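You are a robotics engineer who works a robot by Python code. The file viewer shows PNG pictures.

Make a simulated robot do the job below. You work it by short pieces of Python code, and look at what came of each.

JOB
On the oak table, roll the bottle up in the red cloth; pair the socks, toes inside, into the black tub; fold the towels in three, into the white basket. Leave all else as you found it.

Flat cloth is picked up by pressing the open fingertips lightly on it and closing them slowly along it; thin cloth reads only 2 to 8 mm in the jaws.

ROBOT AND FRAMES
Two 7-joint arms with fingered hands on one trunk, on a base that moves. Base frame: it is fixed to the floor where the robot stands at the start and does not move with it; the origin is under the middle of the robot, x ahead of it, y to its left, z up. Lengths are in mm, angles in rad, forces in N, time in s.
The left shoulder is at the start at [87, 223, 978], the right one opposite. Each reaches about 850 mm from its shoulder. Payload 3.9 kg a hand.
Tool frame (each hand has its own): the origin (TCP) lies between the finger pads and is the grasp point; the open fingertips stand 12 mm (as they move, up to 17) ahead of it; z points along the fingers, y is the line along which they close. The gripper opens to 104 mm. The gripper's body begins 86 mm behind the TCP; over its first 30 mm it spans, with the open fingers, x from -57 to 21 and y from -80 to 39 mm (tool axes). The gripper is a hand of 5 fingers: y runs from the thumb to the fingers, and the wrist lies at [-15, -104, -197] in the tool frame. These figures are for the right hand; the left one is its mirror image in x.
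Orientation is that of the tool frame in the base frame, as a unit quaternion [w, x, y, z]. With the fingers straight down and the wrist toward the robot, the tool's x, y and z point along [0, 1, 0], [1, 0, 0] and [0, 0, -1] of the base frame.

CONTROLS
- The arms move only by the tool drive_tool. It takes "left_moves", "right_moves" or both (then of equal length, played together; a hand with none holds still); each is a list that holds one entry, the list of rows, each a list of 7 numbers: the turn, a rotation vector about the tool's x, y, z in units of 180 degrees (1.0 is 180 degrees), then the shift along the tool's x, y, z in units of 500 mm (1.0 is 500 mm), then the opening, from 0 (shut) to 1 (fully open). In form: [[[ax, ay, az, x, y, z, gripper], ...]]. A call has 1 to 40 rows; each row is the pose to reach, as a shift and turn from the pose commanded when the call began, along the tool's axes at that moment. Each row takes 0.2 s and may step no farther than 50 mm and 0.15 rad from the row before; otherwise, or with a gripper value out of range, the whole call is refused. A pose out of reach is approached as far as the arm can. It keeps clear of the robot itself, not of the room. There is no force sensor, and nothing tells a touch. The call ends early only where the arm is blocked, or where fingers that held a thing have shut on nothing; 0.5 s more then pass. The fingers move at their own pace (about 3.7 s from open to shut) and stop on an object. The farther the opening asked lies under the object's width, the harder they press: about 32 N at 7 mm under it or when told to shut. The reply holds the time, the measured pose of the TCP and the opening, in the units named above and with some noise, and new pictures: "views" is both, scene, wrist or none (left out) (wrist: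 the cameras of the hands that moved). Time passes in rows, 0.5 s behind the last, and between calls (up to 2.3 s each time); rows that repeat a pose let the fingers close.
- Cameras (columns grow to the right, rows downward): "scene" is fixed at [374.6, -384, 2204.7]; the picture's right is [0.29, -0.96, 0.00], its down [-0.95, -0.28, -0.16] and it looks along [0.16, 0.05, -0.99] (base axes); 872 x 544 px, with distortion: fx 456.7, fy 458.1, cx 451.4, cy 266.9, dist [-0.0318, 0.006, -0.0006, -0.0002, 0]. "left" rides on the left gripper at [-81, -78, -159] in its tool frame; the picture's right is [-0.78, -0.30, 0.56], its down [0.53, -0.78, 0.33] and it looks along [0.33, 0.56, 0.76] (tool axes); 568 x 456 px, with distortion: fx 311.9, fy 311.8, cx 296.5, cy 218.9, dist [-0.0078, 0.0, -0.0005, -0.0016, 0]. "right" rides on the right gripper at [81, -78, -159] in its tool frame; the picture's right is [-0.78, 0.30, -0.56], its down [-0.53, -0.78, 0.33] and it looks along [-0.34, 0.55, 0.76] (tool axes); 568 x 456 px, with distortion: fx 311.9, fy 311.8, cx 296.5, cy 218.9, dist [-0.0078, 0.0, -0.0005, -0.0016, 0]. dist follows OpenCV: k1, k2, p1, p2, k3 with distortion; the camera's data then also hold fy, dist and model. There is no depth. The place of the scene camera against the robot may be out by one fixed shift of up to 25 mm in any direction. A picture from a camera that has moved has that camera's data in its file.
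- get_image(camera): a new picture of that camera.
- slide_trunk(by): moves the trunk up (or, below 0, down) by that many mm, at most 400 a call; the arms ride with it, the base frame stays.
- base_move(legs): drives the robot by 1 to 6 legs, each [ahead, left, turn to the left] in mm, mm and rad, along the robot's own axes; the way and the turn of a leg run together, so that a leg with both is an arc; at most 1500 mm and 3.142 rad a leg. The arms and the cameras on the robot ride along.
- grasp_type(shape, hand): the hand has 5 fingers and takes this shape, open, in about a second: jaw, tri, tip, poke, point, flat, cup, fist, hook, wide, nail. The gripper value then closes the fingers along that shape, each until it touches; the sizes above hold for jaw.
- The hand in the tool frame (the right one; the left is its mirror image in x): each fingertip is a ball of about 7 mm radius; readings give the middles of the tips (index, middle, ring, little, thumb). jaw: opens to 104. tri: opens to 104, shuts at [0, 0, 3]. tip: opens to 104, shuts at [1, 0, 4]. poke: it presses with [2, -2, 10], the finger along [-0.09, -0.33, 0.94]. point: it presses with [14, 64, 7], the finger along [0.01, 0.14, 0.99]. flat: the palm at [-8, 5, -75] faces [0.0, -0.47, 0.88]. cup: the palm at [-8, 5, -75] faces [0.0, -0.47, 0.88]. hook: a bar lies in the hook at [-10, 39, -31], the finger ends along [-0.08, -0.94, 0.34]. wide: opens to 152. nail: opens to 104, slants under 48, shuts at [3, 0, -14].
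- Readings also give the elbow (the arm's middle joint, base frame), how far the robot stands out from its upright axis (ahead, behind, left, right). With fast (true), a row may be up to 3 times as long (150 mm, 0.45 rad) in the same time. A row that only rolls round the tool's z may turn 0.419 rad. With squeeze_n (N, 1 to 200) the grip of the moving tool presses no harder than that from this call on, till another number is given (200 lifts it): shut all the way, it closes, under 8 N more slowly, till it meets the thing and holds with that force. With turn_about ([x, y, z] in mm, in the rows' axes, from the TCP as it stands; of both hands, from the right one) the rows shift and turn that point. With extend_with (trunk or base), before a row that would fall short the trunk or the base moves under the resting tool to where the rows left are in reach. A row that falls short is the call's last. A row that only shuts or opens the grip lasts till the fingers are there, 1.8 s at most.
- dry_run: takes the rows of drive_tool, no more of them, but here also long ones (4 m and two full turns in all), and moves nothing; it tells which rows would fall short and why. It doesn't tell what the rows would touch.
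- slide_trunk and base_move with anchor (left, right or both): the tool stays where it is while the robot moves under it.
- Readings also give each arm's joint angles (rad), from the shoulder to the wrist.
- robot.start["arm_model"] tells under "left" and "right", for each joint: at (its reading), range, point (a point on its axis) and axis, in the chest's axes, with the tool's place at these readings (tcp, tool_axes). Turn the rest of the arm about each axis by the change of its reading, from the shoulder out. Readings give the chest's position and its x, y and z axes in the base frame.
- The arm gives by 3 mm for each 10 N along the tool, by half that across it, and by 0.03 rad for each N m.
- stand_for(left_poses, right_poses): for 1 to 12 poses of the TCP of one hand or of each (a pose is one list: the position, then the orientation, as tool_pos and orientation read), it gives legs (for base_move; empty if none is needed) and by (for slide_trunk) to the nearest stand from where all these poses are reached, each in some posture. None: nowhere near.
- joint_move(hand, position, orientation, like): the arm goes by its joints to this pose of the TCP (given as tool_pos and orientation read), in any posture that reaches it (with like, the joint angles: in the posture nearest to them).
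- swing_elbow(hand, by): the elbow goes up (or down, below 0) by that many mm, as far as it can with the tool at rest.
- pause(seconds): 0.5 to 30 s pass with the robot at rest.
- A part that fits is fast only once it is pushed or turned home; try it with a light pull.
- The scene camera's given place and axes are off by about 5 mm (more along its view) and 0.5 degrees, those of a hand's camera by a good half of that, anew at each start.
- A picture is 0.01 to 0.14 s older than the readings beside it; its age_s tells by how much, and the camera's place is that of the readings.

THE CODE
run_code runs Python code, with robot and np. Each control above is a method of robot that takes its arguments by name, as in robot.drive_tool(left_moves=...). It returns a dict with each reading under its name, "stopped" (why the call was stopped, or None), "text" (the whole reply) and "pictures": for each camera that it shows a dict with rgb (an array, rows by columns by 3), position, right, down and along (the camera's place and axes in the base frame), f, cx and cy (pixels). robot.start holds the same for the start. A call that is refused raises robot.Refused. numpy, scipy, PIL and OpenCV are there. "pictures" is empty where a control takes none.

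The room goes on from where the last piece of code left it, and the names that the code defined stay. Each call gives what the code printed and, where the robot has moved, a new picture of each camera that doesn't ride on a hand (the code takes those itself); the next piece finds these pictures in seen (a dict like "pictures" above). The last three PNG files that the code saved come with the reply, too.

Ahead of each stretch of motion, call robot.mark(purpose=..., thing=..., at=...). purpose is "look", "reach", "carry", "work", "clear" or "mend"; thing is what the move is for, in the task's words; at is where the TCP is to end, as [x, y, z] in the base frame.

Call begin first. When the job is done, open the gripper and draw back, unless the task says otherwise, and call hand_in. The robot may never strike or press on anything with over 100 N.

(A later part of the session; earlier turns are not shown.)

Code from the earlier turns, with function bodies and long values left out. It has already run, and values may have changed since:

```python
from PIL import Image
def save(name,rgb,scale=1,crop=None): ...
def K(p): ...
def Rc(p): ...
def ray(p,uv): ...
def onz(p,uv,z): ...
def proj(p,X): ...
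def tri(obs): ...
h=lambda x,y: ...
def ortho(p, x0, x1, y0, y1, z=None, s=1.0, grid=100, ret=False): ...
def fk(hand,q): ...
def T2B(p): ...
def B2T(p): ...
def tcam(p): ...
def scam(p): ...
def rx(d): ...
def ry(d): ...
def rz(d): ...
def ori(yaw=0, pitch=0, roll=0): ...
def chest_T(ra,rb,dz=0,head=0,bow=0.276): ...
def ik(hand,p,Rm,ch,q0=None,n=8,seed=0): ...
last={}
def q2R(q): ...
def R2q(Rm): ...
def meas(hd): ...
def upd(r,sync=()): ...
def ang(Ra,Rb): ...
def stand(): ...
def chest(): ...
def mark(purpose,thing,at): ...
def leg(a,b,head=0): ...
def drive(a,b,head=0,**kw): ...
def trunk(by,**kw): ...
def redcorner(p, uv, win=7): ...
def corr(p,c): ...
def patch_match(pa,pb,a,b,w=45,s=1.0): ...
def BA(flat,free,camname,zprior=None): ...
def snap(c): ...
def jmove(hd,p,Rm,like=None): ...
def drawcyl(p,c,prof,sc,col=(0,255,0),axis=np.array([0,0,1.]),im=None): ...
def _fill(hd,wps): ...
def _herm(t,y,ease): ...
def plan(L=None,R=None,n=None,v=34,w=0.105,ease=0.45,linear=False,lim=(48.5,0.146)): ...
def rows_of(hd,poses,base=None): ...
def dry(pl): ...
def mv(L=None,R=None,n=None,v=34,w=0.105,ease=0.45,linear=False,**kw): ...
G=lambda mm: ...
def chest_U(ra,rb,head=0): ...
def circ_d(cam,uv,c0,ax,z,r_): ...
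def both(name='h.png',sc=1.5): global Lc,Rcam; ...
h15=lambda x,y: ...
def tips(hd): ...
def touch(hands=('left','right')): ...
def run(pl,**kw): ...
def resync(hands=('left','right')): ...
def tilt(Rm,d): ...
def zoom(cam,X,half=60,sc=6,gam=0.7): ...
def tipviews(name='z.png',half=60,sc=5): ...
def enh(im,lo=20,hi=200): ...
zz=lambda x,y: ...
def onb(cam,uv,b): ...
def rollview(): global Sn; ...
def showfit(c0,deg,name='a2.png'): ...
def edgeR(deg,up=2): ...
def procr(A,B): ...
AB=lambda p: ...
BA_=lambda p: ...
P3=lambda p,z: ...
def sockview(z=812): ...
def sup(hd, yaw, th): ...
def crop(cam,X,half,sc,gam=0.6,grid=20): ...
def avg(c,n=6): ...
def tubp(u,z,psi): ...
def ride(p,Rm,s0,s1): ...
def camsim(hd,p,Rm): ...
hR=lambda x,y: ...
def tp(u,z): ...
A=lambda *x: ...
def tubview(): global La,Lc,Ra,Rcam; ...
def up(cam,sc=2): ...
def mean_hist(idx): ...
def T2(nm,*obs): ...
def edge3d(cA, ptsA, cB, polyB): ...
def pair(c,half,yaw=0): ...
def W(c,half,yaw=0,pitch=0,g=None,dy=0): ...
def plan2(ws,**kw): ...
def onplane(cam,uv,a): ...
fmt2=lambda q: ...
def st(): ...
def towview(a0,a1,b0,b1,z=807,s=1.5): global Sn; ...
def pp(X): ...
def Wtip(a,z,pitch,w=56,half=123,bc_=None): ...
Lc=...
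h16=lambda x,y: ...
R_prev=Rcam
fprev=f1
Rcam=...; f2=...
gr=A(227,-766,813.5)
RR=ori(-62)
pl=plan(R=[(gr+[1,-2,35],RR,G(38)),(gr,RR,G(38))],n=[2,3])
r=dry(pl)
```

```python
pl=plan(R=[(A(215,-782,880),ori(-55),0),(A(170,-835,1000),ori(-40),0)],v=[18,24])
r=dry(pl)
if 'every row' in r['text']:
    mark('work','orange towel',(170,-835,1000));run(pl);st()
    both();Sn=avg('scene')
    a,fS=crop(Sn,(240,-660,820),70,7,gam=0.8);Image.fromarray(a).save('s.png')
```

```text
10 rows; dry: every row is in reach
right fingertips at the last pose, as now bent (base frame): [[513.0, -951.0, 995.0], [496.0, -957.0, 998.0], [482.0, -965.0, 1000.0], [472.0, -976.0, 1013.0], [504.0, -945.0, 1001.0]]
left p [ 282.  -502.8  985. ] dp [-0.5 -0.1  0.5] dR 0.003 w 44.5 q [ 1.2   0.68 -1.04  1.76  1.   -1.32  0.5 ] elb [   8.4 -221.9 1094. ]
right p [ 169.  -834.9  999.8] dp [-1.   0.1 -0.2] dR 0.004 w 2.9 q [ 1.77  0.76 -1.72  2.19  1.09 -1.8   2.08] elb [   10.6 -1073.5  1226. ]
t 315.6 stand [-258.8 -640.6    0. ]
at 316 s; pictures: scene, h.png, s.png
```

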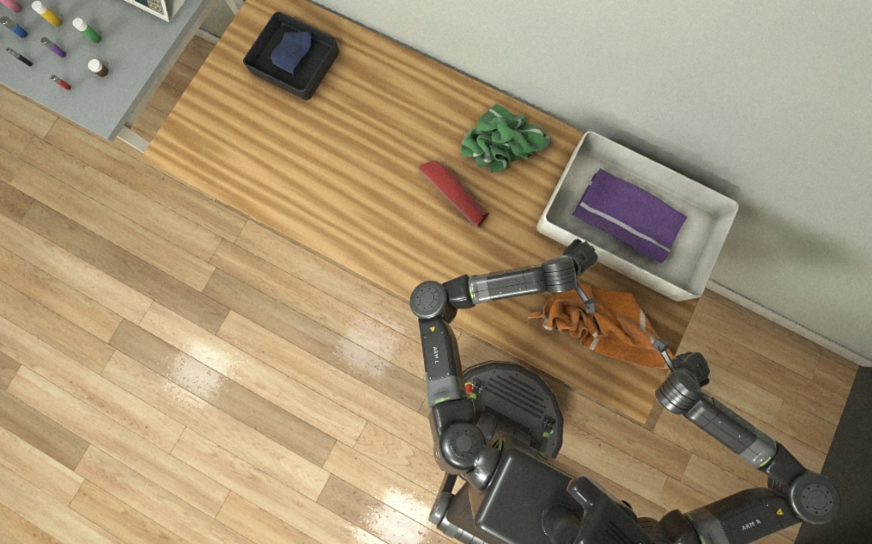

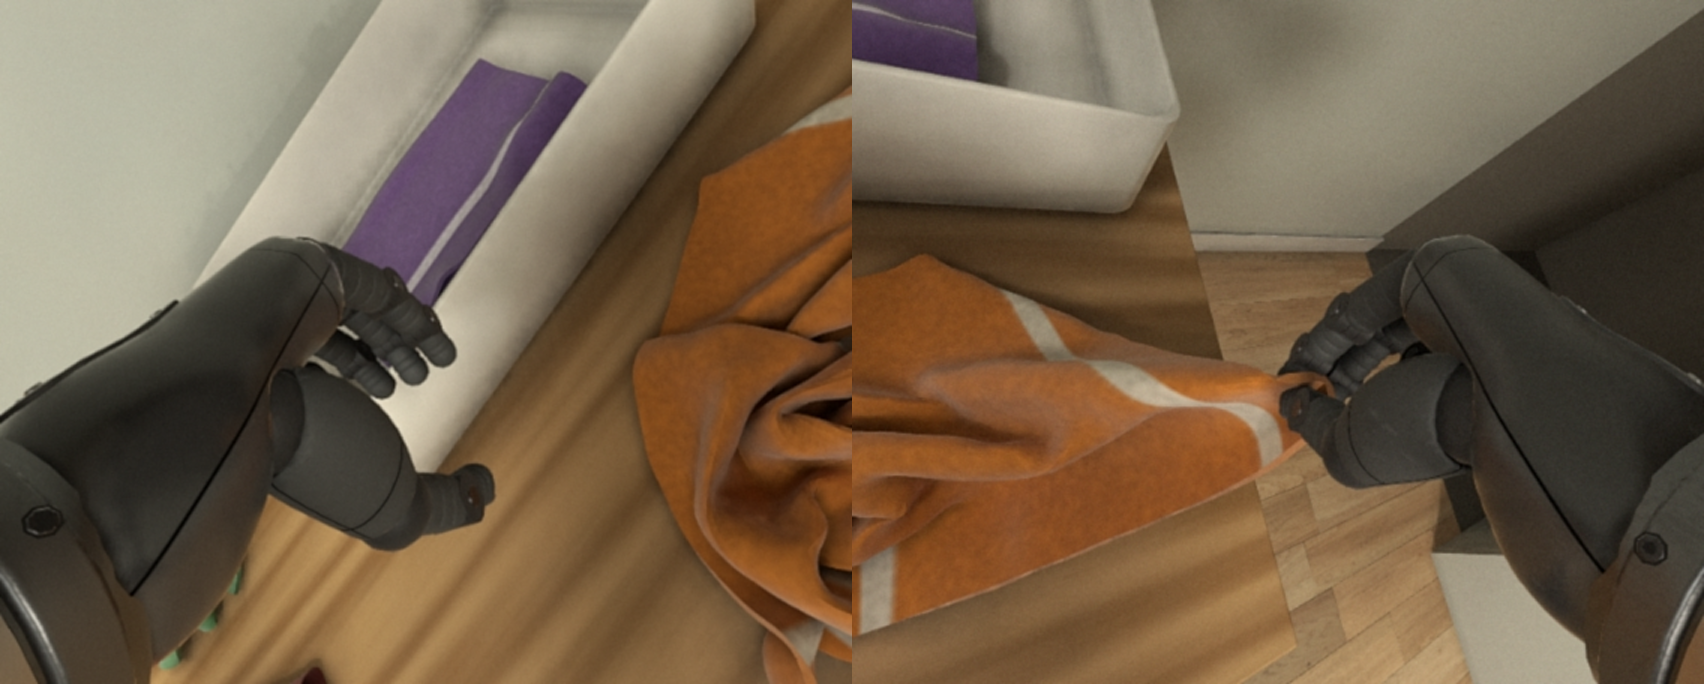

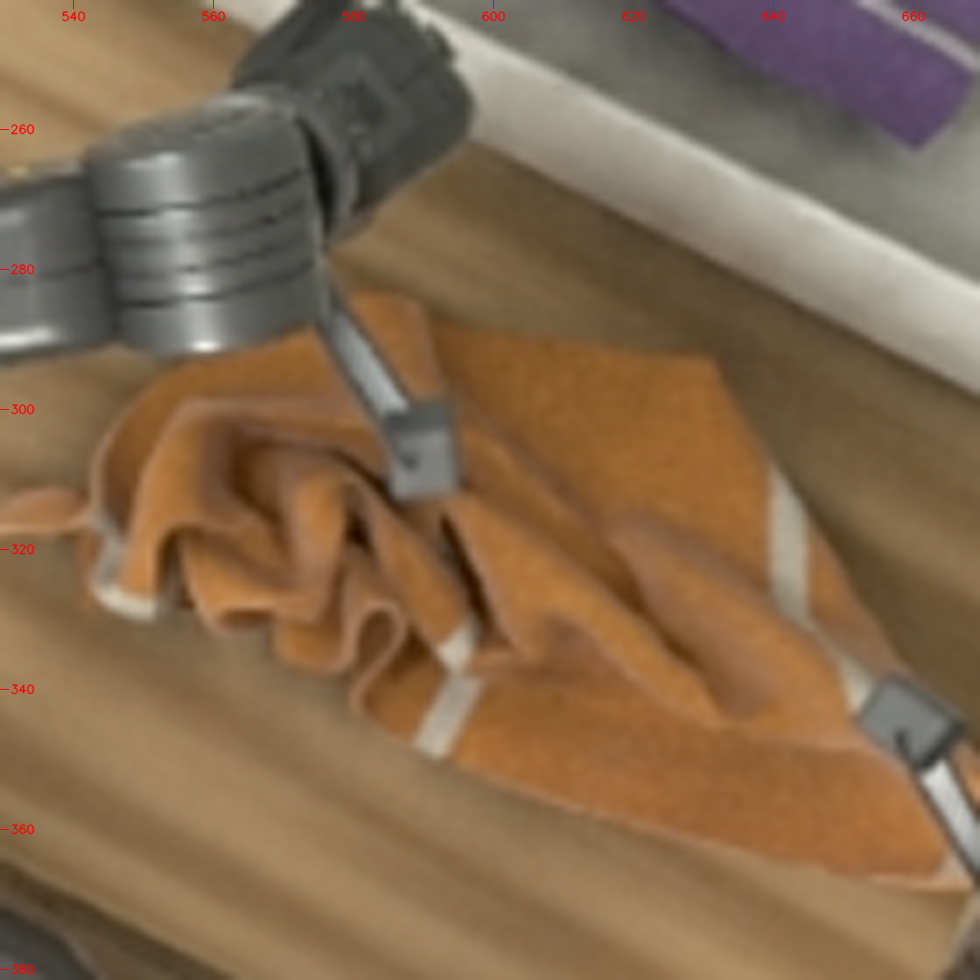

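```python
pl=plan(R=[(A(200,-810,1100),ori(-15,5),0),(A(245,-770,1205),ori(15,15),0)],L=[(A(255,-490,985),ori(-38),None),(A(225,-480,985),ori(-52,10),G(46))],v=24)
r=dry(pl)
if 'every row' in r['text']:
    mark('work','orange towel',(245,-770,1205));run(pl);st()
    Lc=avg('left',4);Rcam=avg('right',4);Sn=avg('scene')
    Image.fromarray(np.hstack([up(Lc,1.6),up(Rcam,1.6)])).save('h.png')
    a,fS=crop(Sn,(240,-720,920),80,6,gam=0.8);Image.fromarray(a).save('s.png')
```

```text
11 rows; dry: every row is in reach
left fingertips at the last pose, as now bent (base frame): [[629.0, -636.0, 987.0], [645.0, -628.0, 987.0], [659.0, -621.0, 991.0], [672.0, -614.0, 1003.0], [608.0, -581.0, 977.0]]
right fingertips at the last pose, as now bent (base frame): [[599.0, -888.0, 1203.0], [593.0, -906.0, 1205.0], [592.0, -922.0, 1206.0], [591.0, -938.0, 1218.0], [588.0, -892.0, 1206.0]]
left p [ 224.1 -480.3  985.8] dp [-0.9 -0.3  0.8] dR 0.003 w 46.1 q [ 1.02  0.94 -0.91  1.93  1.38 -1.02 -0.08] elb [ -61.4 -159.8 1086. ]
right p [ 243.5 -769.7 1204.9] dp [-1.5  0.3 -0.1] dR 0.003 w 2.9 q [ 2.    0.83 -1.46  1.96  1.26 -1.28  0.96] elb [  -19.9 -1089.5  1282.9]
t 319.0 stand [-258.8 -640.6    0. ]
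at 320 s; pictures: scene, h.png, s.png
```

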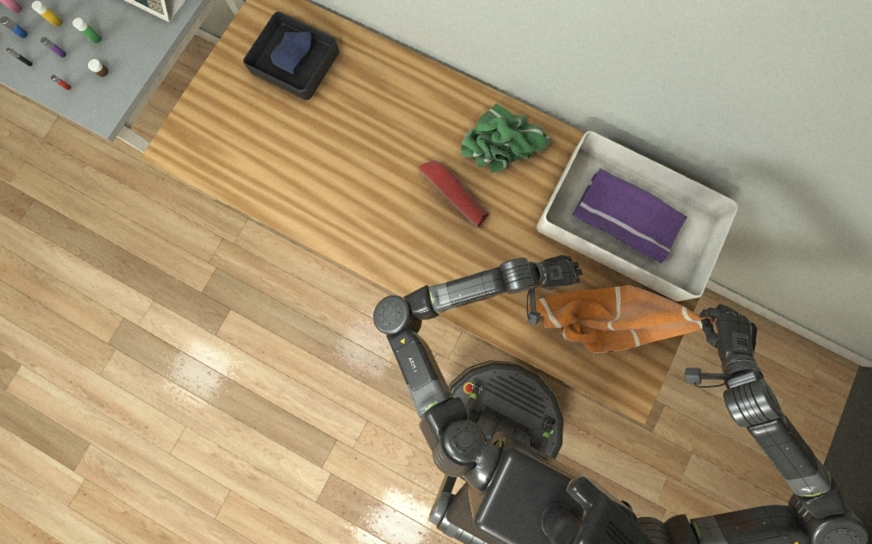

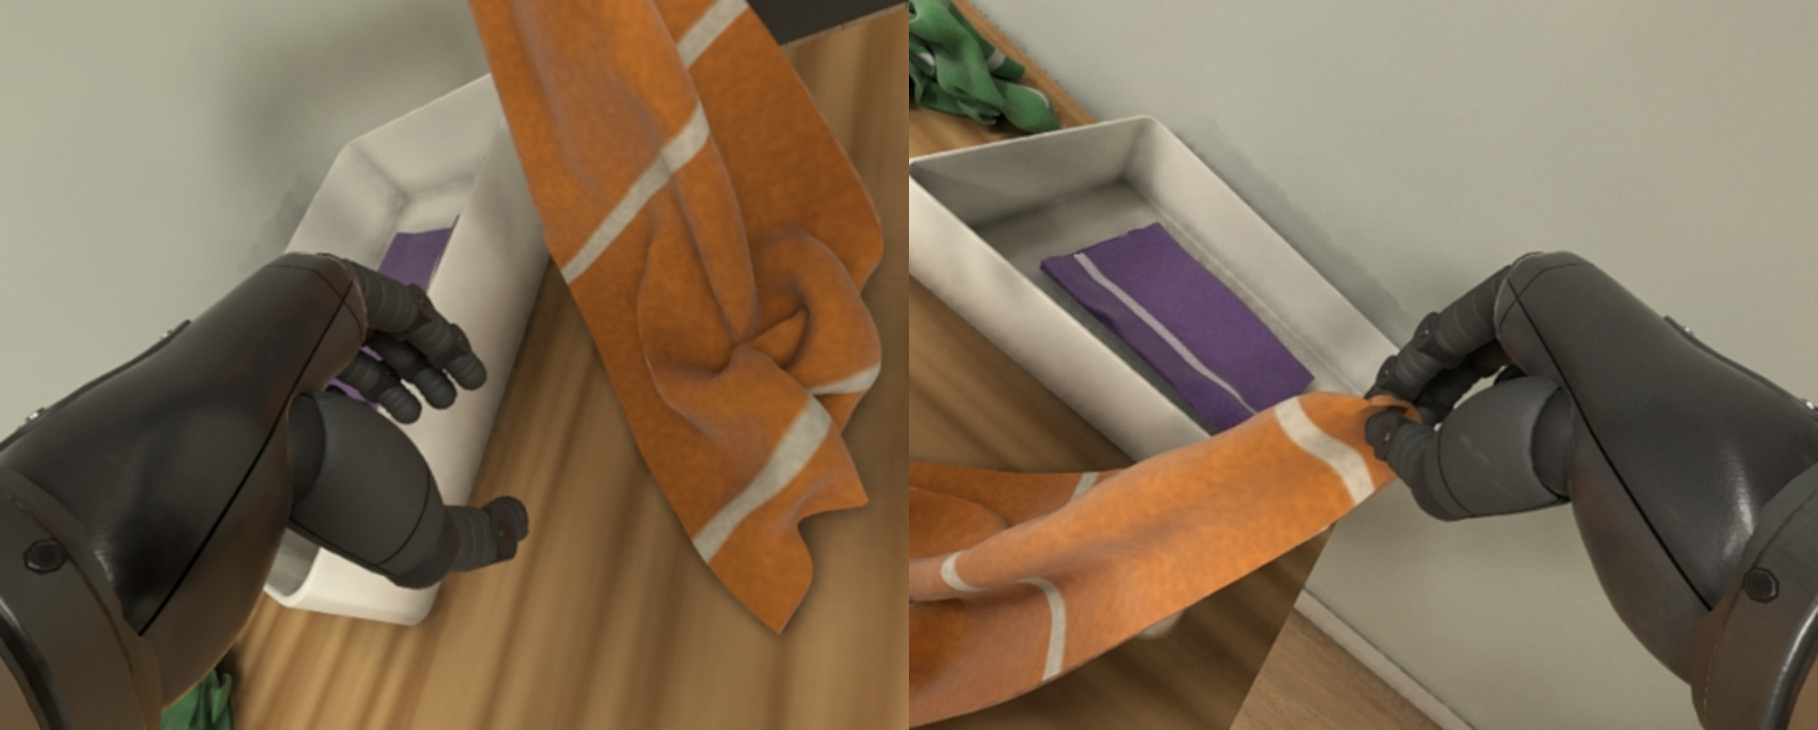

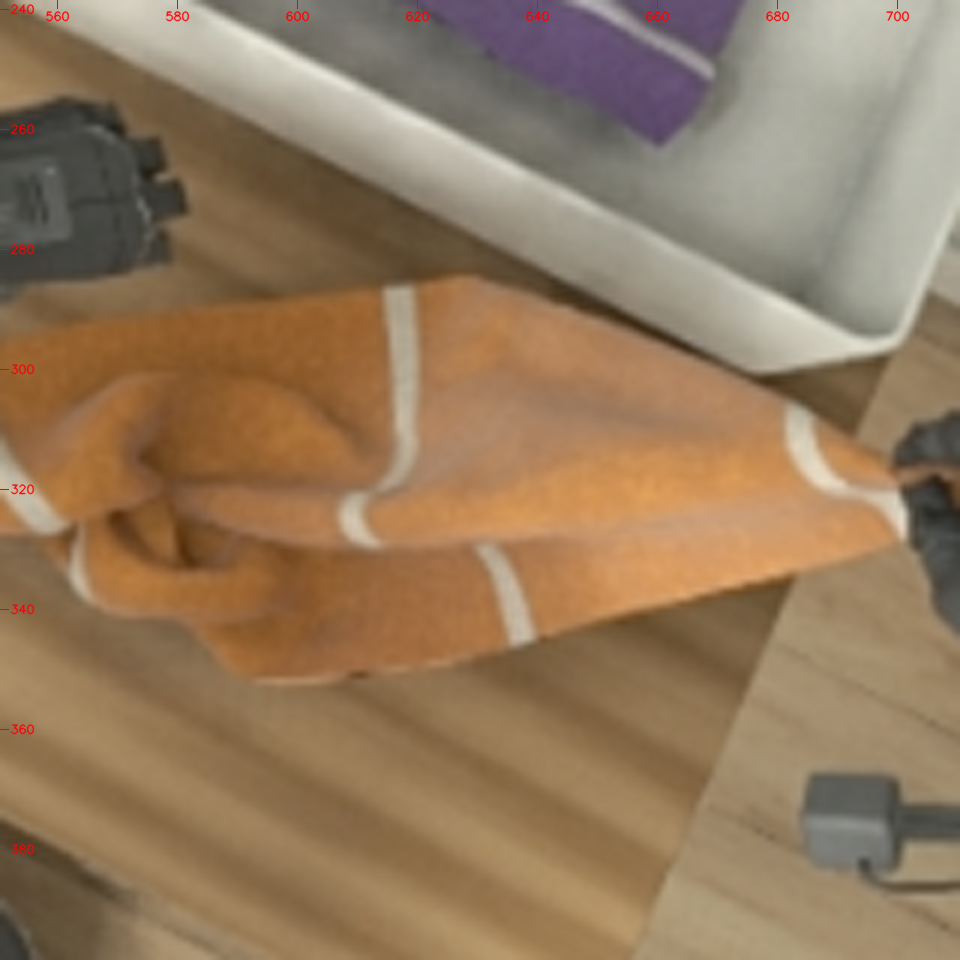

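```python
Lc['_pose']=meas('left');Rcam['_pose']=meas('right')
print('C stripe?',[np.round(onz(Rcam,h16(1158-909,632),z)) for z in (900,930,960)])
H=A(260,-700,1485)
for p,Rm in [(A(200,-450,1100),ori(-60,25)),(A(200,-450,1150),ori(-65,35)),(A(180,-470,1150),ori(-60,30))]:
    c=camsim('left',p,Rm);print(np.round(c['position']),np.round(proj(c,np.array([H-[0,0,z] for z in (200,300,450,600)]))).tolist())
for Rm in [ori(15,30),ori(15,45),ori(60,30),ori(-30,45)]:
    c=camsim('right',H,Rm);print(np.round(c['position']),np.round(proj(c,np.array([H-[0,0,z] for z in (100,300,600)]))).tolist())
    r=ik('right',H,Rm,chest(),np.array(last['right_joint angles']),n=1);print(round(r['err'],1),fmt2(r['q']))
```

```text
C stripe? [array([ 242., -795.,  900.]), array([ 232., -790.,  930.]), array([ 223., -785.,  960.])]
[  60. -371. 1211.] [[226.0, -61.0], [294.0, 36.0], [368.0, 141.0], [420.0, 215.0]]
[  61. -343. 1236.] [[277.0, 45.0], [328.0, 116.0], [392.0, 204.0], [443.0, 275.0]]
[  36. -383. 1249.] [[257.0, 30.0], [314.0, 107.0], [381.0, 196.0], [431.0, 264.0]]
[  94. -660. 1584.] [[211.0, 356.0], [106.0, 458.0], [22.0, 539.0]]
0.0 [ 2.3   0.38 -1.2   1.26  1.28 -1.44  0.68]
[  74. -665. 1542.] [[205.0, 387.0], [62.0, 568.0], [-90.0, 758.0]]
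0.0 [ 2.19  0.49 -1.13  1.56  1.02 -1.33  0.85]
[ 114. -789. 1584.] [[211.0, 356.0], [106.0, 458.0], [22.0, 539.0]]
0.0 [ 2.1   0.33 -0.81  0.86  1.74 -1.45 -0.23]
[ 153. -543. 1542.] [[205.0, 387.0], [62.0, 568.0], [-90.0, 758.0]]
0.0 [ 2.52  0.09 -1.65  1.22  0.96 -1.79  1.3 ]
at 320 s; pictures: none, as the robot has not moved
```

```python
H=A(260,-700,1480)
pl=plan(R=[(H,ori(15,28),0)],L=[(A(195,-450,1140),ori(-62,32),G(50))],v=28)
r=dry(pl)
if 'every row' in r['text']:
    mark('work','orange towel',H);run(pl);st()
    Lc=avg('left',4);Rcam=avg('right',4);Sn=avg('scene')
    Image.fromarray(np.hstack([up(Lc,1.6),up(Rcam,1.6)])).save('h.png')
    a,fS=crop(Sn,(260,-700,1150),90,5.5,gam=0.8);Image.fromarray(a).save('s.png')
```

```text
10 rows; dry: every row is in reach
left fingertips at the last pose, as now bent (base frame): [[600.0, -600.0, 1153.0], [616.0, -595.0, 1153.0], [632.0, -589.0, 1157.0], [643.0, -579.0, 1168.0], [590.0, -548.0, 1122.0]]
right fingertips at the last pose, as now bent (base frame): [[626.0, -823.0, 1481.0], [620.0, -840.0, 1481.0], [619.0, -856.0, 1482.0], [615.0, -872.0, 1493.0], [615.0, -826.0, 1482.0]]
left p [ 193.3 -448.9 1140.2] dp [-1.7  1.1  0.2] dR 0.006 w 49.5 q [ 0.99  1.14 -0.58  1.95  1.98 -0.93 -0.48] elb [-111.3 -122.5 1117. ]
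right p [ 257.8 -698.5 1479.9] dp [-2.2  1.5 -0.1] dR 0.005 w 2.9 q [ 2.37  0.39 -1.3   1.25  1.38 -1.41  0.69] elb [ -17.4 -968.9 1407. ]
t 323.3 stand [-258.8 -640.6    0. ]
at 325 s; pictures: scene, h.png, s.png
```

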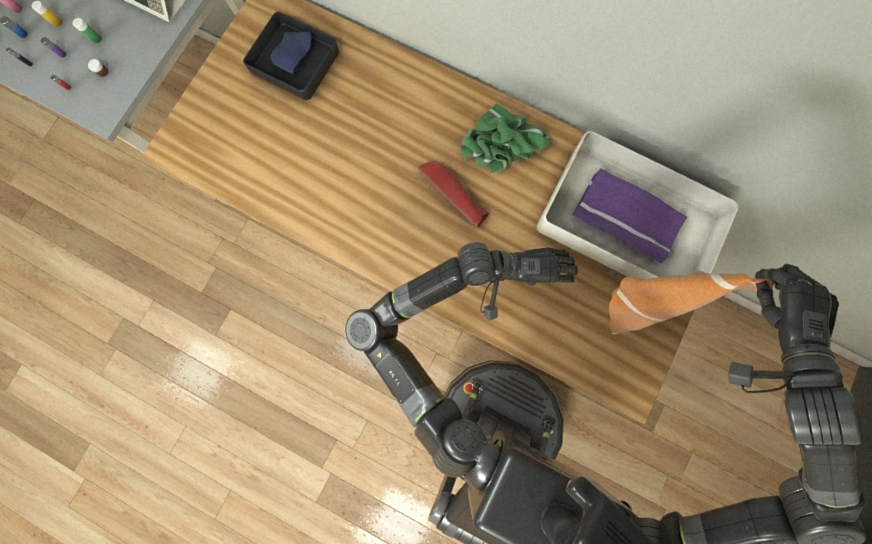

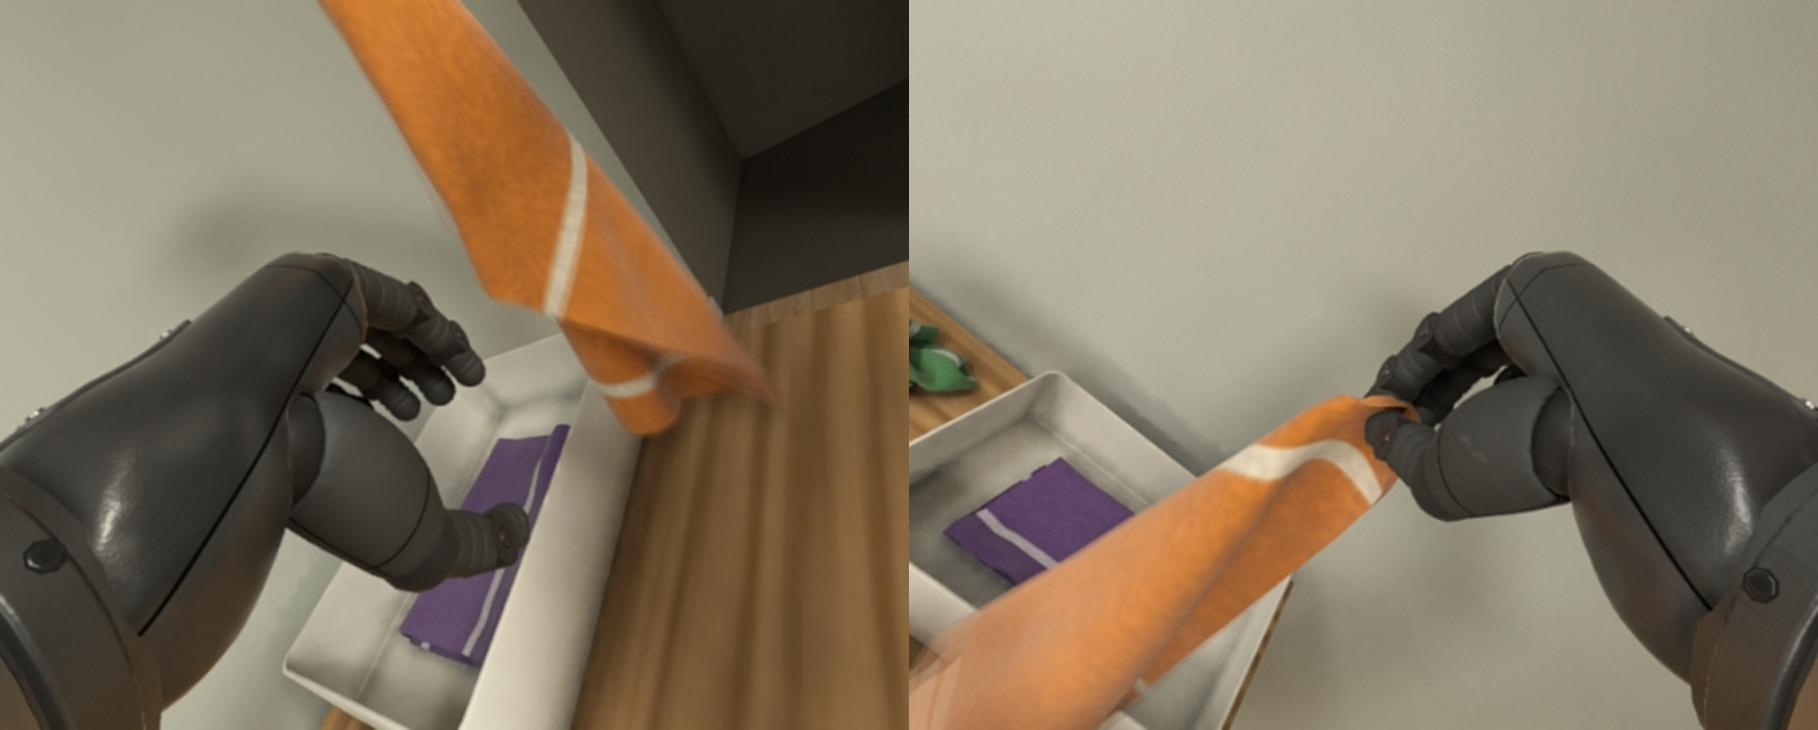

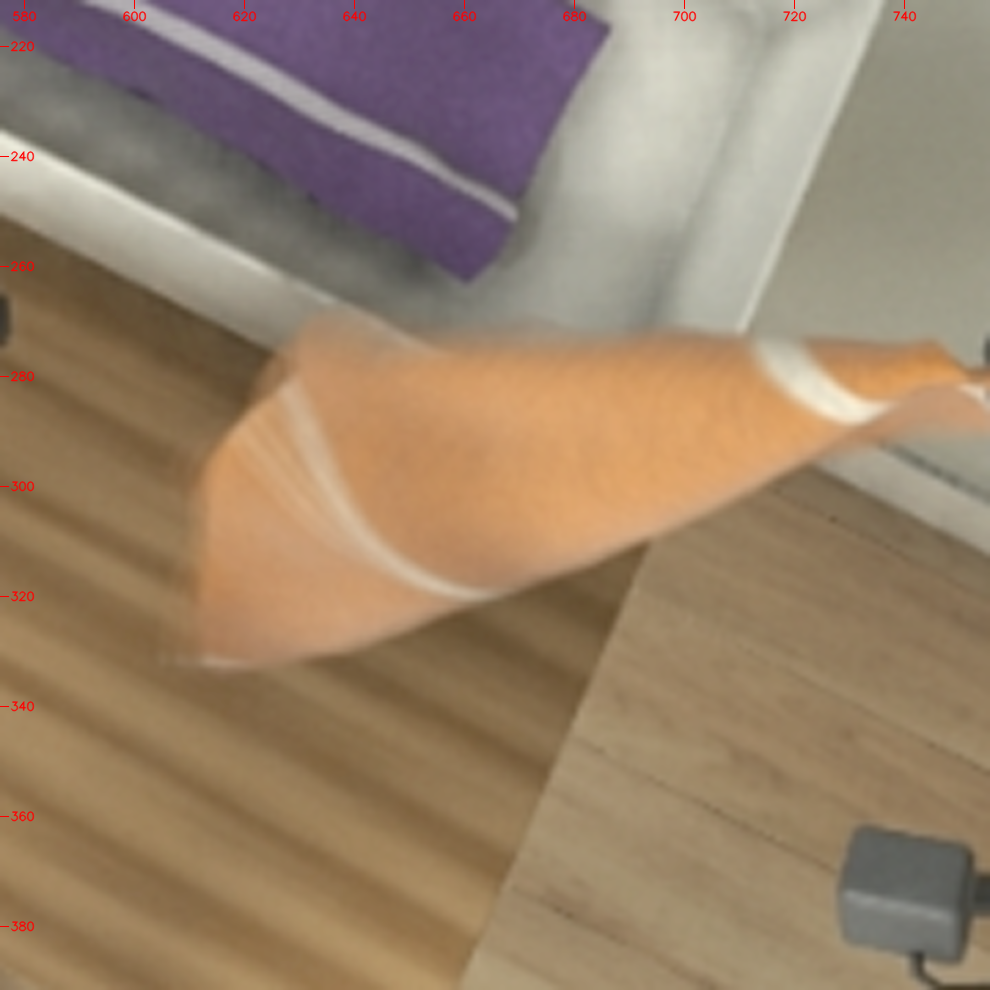

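```python
Lc=snap('left');Rcam=snap('right');Sn=snap('scene')
Image.fromarray(np.hstack([up(Lc,1.6),up(Rcam,1.6)])).save('h.png')
a,fS=crop(Sn,(260,-700,1150),90,5.5,gam=0.8);Image.fromarray(a).save('s.png')
```

```text
at 328 s; pictures: h.png, s.png
```

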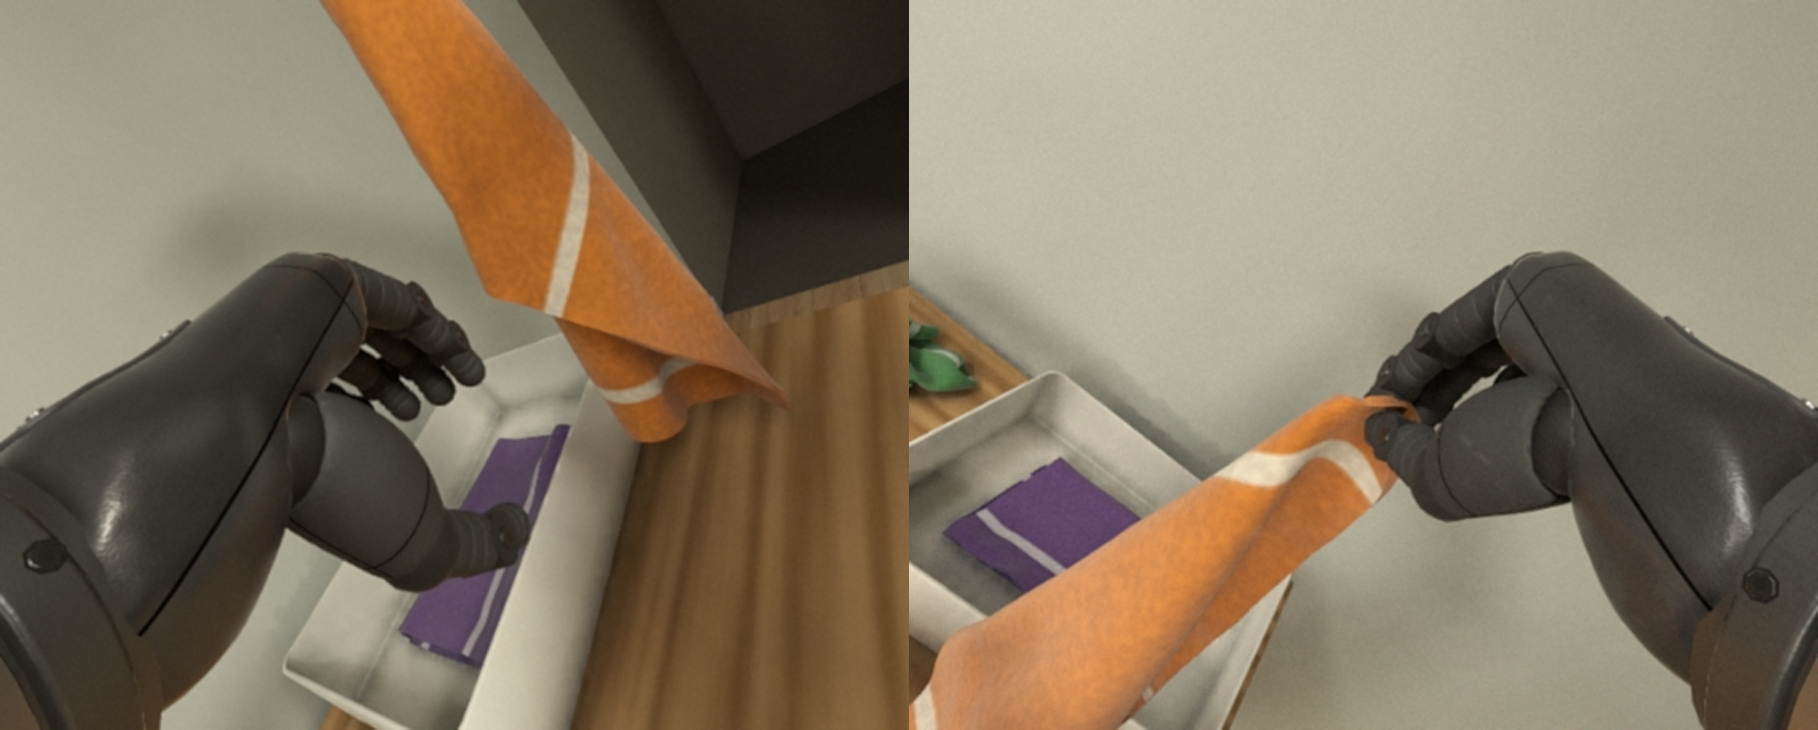

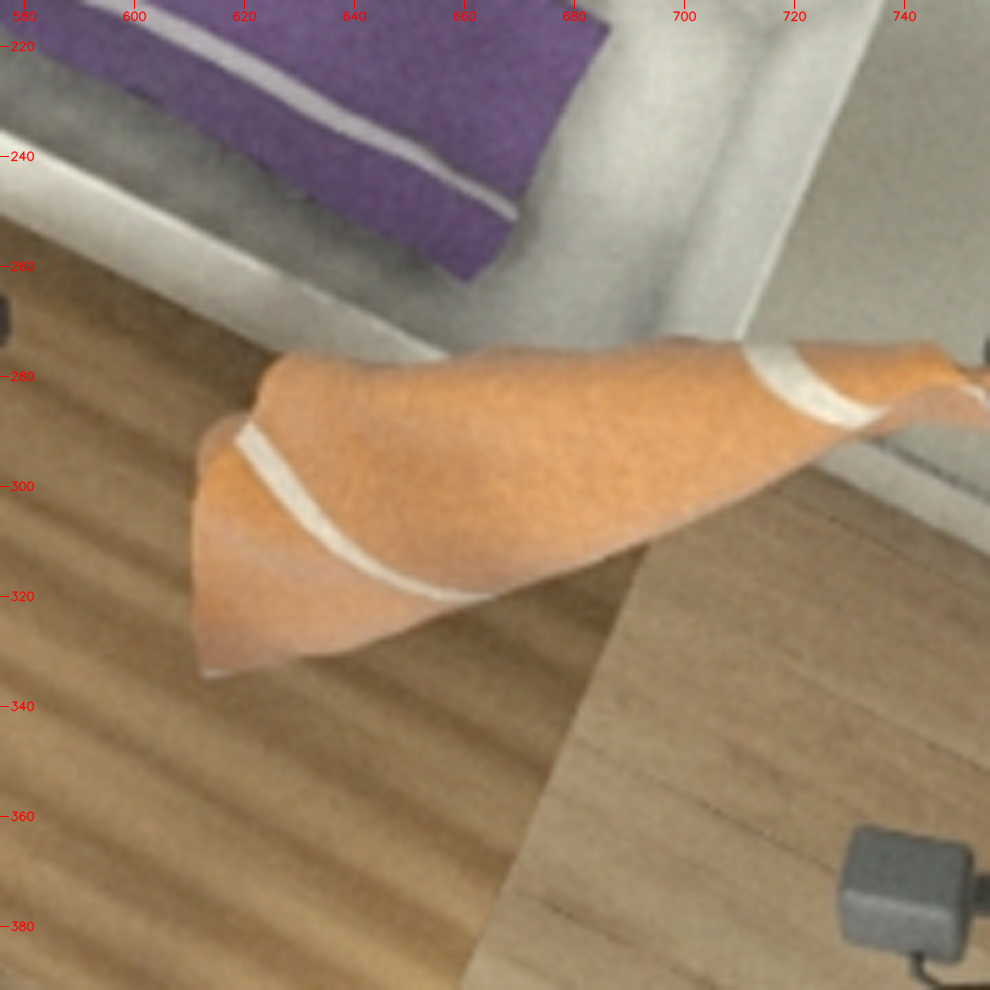

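```python
hR16=lambda x,y:h16(x-909,y)
print('C stripe',[np.round(onz(Rcam,hR16(1148,694),z)) for z in (1150,1180,1210,1240)])
T2('Dp',(Lc,h16(789,409)),(Sn,fS(206,676)))
T2('mid stripe at hem',(Lc,h16(553,315)),(Sn,fS(245,430)))
T2('crease pt',(Lc,h16(487,293)),(Sn,fS(275,360)))
T2('wave bottom',(Lc,h16(650,441)),(Sn,fS(205,440)))
T2('mid stripe near',(Lc,h16(577,140)),(Sn,fS(495,597)))
for yw,pt in [(60,28),(90,28),(110,28),(110,45),(130,45)]:
    for HH in (A(260,-700,1480),A(300,-760,1480)):
        r=ik('right',HH,ori(yw,pt),chest(),np.array(last['right_joint angles']),n=1);print(yw,pt,HH,round(r['err'],1),fmt2(r['q']))
```

```text
C stripe [array([ 302., -731., 1150.]), array([ 287., -726., 1180.]), array([ 273., -721., 1210.]), array([ 259., -716., 1240.])]
Dp [ 189.3 -706.2  865.8] [0.7, 0.7]
mid stripe at hem [ 253.  -607.2 1095.6] [0.1, 0.1]
crease pt [ 275.2 -594.6 1137.1] [0.4, 0.4]
wave bottom [ 286.1 -641.   918.9] [2.1, 2.1]
mid stripe near [ 217.8 -708.2 1167.6] [0.7, 0.7]
60 28 [ 260. -700. 1480.] 0.0 [ 2.11  0.32 -0.83  0.84  1.75 -1.47 -0.24]
60 28 [ 300. -760. 1480.] 0.0 [ 2.19  0.25 -0.75  0.43  1.68 -1.58 -0.54]
90 28 [ 260. -700. 1480.] 33.9 [ 2.27  0.06 -0.63  0.03  1.84 -1.87 -0.93]
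90 28 [ 300. -760. 1480.] 73.9 [ 2.25  0.15 -0.67  0.03  1.86 -1.94 -0.98]
110 28 [ 260. -700. 1480.] 96.7 [ 2.23  0.05 -0.61  0.04  2.02 -2.01 -1.02]
110 28 [ 300. -760. 1480.] 145.8 [ 2.22  0.14 -0.65  0.03  2.04 -2.01 -1.06]
110 45 [ 260. -700. 1480.] 75.0 [ 1.91  0.15 -0.25  0.53  2.03 -1.88 -0.74]
110 45 [ 300. -760. 1480.] 123.7 [ 1.89  0.26 -0.31  0.53  2.12 -1.89 -0.75]
130 45 [ 260. -700. 1480.] 160.7 [ 1.87  0.12 -0.28  0.53  2.29 -1.87 -0.73]
130 45 [ 300. -760. 1480.] 217.1 [ 1.85  0.21 -0.29  0.53  2.35 -1.86 -0.71]
at 328 s; pictures: none, as the robot has not moved
```

```python
wr=[(A(235,-790,1470),ori(58,26),0),(A(232,-785,1415),ori(68,22),0),(A(235,-680,1300),ori(80,12),0),(A(240,-570,1185),ori(85,4),0)]
wl=[(A(185,-410,1105),ori(-60,28),None),(A(180,-385,1080),ori(-58,25),None),(A(175,-350,1045),ori(-56,22),None),(A(170,-325,1020),ori(-55,20),G(44))]
pl=plan(R=wr,L=wl,v=[18,16,26,26],w=0.085)
r=dry(pl)
for p,Rm,_ in wl[-1:]:
    c=camsim('left',p,Rm) if '_pose' in Lc else None
if 'every row' in r['text']:
    mark('work','orange towel',wr[-1][0]);run(pl);st()
    Lc=snap('left');Rcam=snap('right');Sn=snap('scene')
    Image.fromarray(np.hstack([up(Lc,1.6),up(Rcam,1.6)])).save('h.png')
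    a,fS=crop(Sn,(240,-640,950),90,5.5,gam=0.8);Image.fromarray(a).save('s.png')
```

```text
25 rows; dry: every row is in reach
left fingertips at the last pose, as now bent (base frame): [[603.0, -475.0, 1027.0], [619.0, -469.0, 1028.0], [634.0, -460.0, 1032.0], [646.0, -453.0, 1044.0], [584.0, -417.0, 1006.0]]
right fingertips at the last pose, as now bent (base frame): [[617.0, -685.0, 1181.0], [631.0, -695.0, 1184.0], [646.0, -702.0, 1185.0], [661.0, -706.0, 1197.0], [617.0, -695.0, 1186.0]]
left p [ 168.6 -324.3 1020.1] dp [-1.4  0.7  0.1] dR 0.005 w 45.2 q [ 0.59  1.48 -0.56  1.9   2.2  -0.82 -0.87] elb [-204.9  -90.4 1163. ]
right p [ 238.3 -570.6 1184.5] dp [-1.7 -0.6 -0.5] dR 0.005 w 2.9 q [ 1.76  0.22 -1.2   1.21  1.88 -1.35 -0.42] elb [  80.4 -915.7 1248. ]
t 335.9 stand [-258.8 -640.6    0. ]
at 336 s; pictures: scene, h.png, s.png
```

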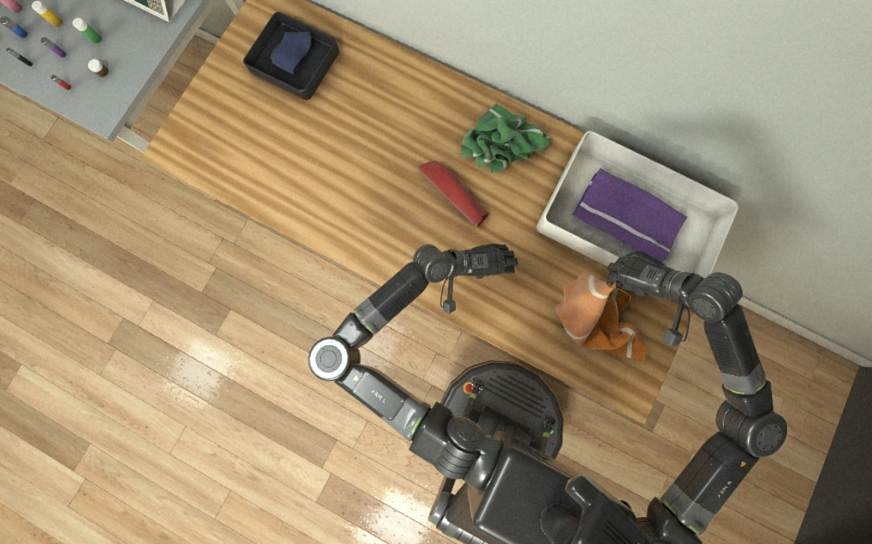

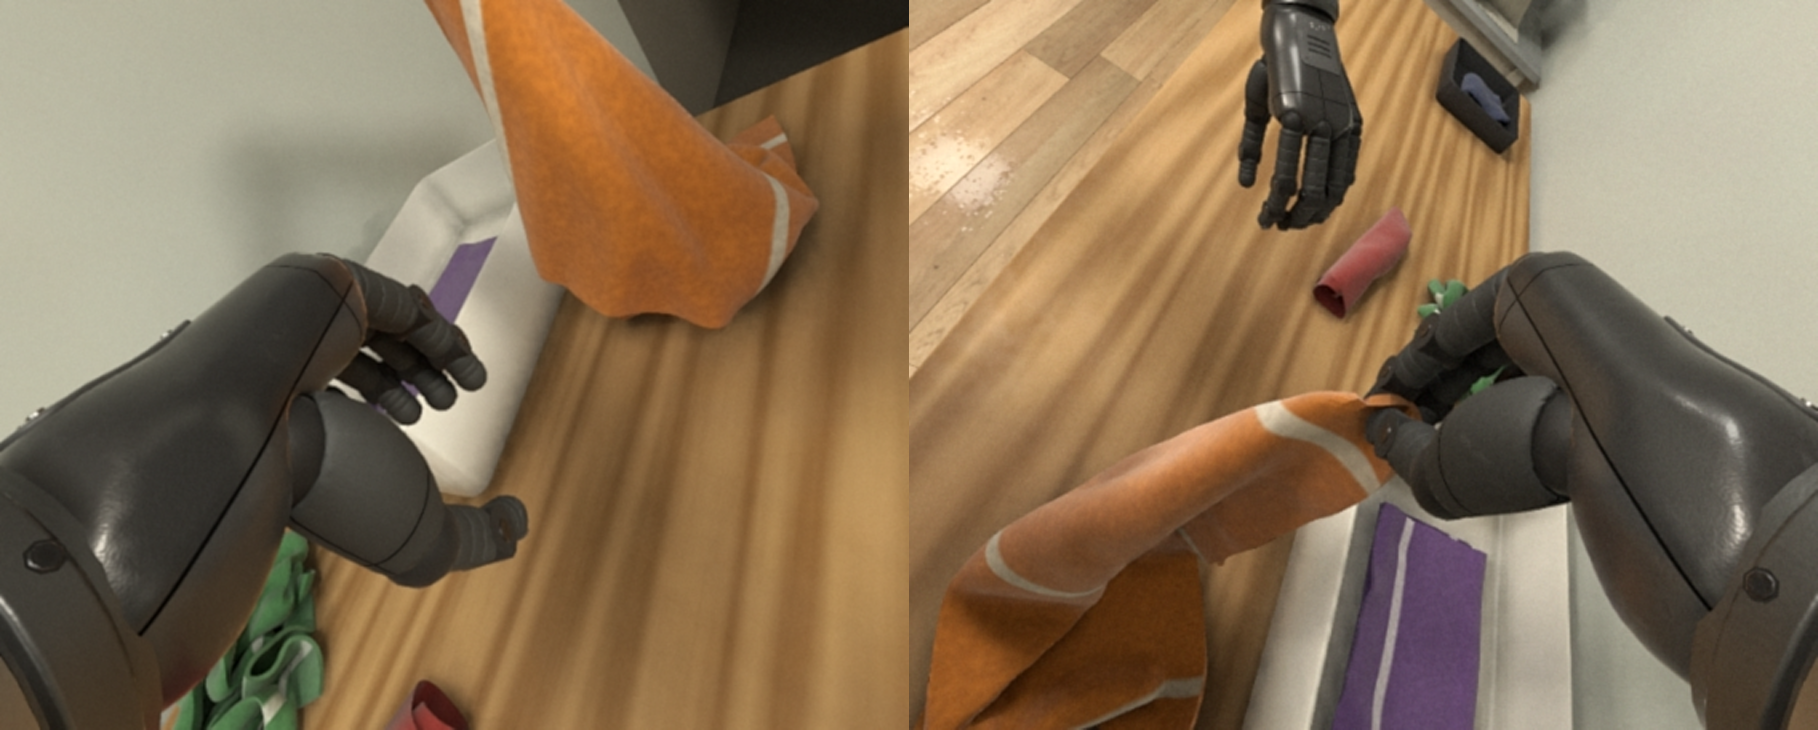

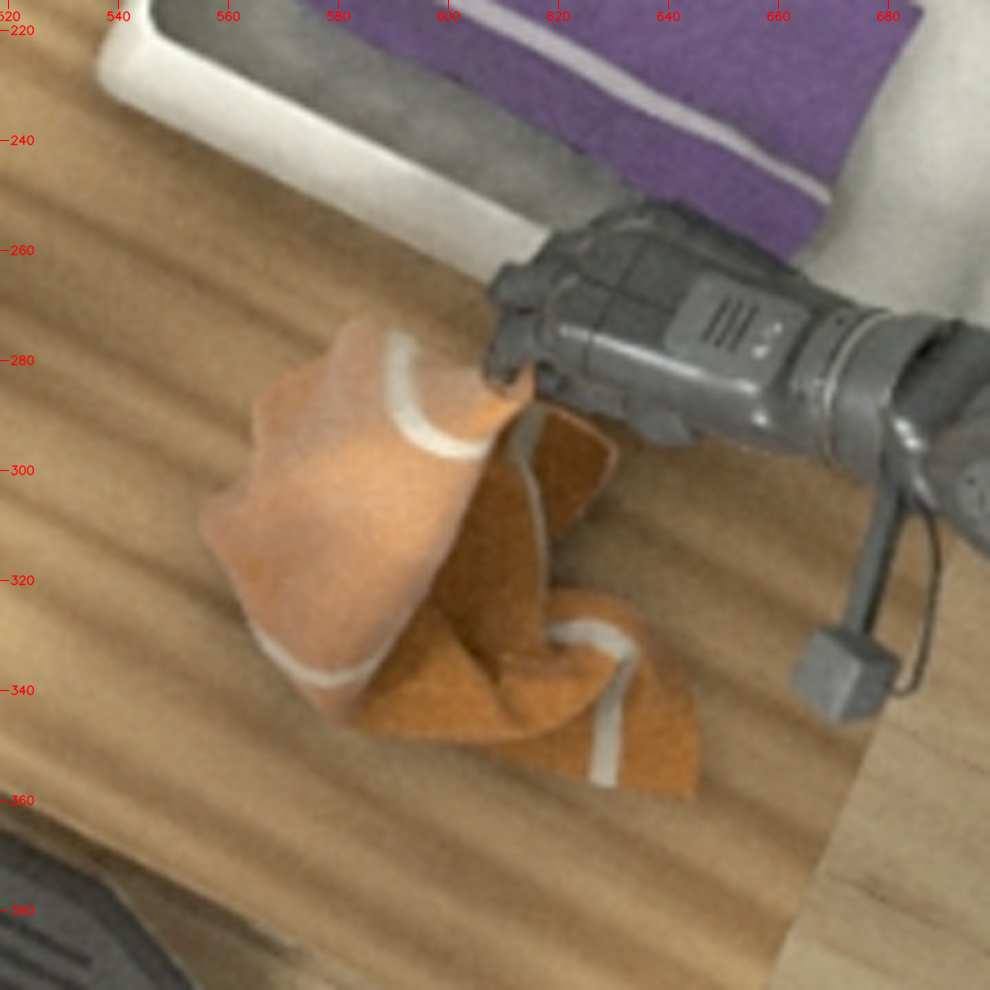

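```python
E0=onz(Sn,fS(612,455),812);D0p=onz(Sn,fS(695,795),806);print(E0,D0p)
wr=[(A(215,-520,1050),ori(75,0),0),(A(185,-478,890),ori(60,0),0),(A(183,-476,890),ori(58,0),G(30))]
wl=[(A(195,-285,1050),ori(-55,15),None),(A(225,-270,1060),ori(-58,10),None),(A(225,-270,1060),ori(-58,10),None)]
pl=plan(R=wr,L=wl,n=[5,6,4])
r=dry(pl)
if 'every row' in r['text']:
    mark('work','orange towel',wr[-1][0]);run({h:x[:11] for h,x in pl.items()})
    mark('clear','orange towel',wr[-1][0]);run({h:x[11:] for h,x in pl.items()})
    wr=[(A(180,-520,975),ori(42,0),G(40)),(A(170,-700,990),ori(-15,0),G(40)),(A(165,-825,915),ori(-58,0),G(40))]
    wl=[(A(235,-285,1058),ori(-60,8),None),(A(262,-420,1030),ori(-68,3),None),(A(268,-600,935),ori(-78,0),G(40))]
    pl=plan(R=wr,L=wl,v=32,w=0.115)
    r=dry(pl)
    if 'every row' in r['text']:
        mark('reach','orange towel',wr[-1][0]);run(pl)
    st()
    Lc=avg('left',4);Rcam=avg('right',4);Sn=avg('scene')
    Image.fromarray(np.hstack([up(Lc,1.6),up(Rcam,1.6)])).save('h.png')
    a,fS=crop(Sn,(220,-680,820),70,7,gam=0.8);Image.fromarray(a).save('s.png')
```

```text
[ 324.9 -721.7  812. ] [ 177.8 -841.1  806. ]
15 rows; dry: every row is in reach
left fingertips at the last pose, as now bent (base frame): [[666.0, -430.0, 1062.0], [682.0, -425.0, 1062.0], [696.0, -418.0, 1066.0], [711.0, -413.0, 1078.0], [650.0, -374.0, 1053.0]]
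right fingertips at the last pose, as now bent (base frame): [[585.0, -582.0, 885.0], [594.0, -598.0, 888.0], [604.0, -611.0, 890.0], [616.0, -621.0, 902.0], [581.0, -591.0, 892.0]]
19 rows; dry: every row is in reach
left fingertips at the last pose, as now bent (base frame): [[636.0, -762.0, 932.0], [653.0, -762.0, 932.0], [669.0, -762.0, 936.0], [685.0, -764.0, 948.0], [641.0, -703.0, 933.0]]
right fingertips at the last pose, as now bent (base frame): [[512.0, -953.0, 911.0], [496.0, -959.0, 911.0], [481.0, -965.0, 915.0], [467.0, -973.0, 927.0], [490.0, -913.0, 912.0]]
left p [ 266.9 -600.3  936.2] dp [-1.1 -0.3  1.2] dR 0.005 w 40.5 q [ 1.14  0.42 -0.99  1.41  1.42 -1.29 -0.56] elb [  38.9 -296.5 1062. ]
right p [ 164.4 -825.   915.4] dp [-0.6  0.   0.4] dR 0.005 w 37.6 q [ 1.65  0.61 -1.87  2.06  1.07 -1.82  2.48] elb [   42.6 -1032.8  1195. ]
t 347.6 stand [-258.8 -640.6    0. ]
at 348 s; pictures: scene, h.png, s.png
```

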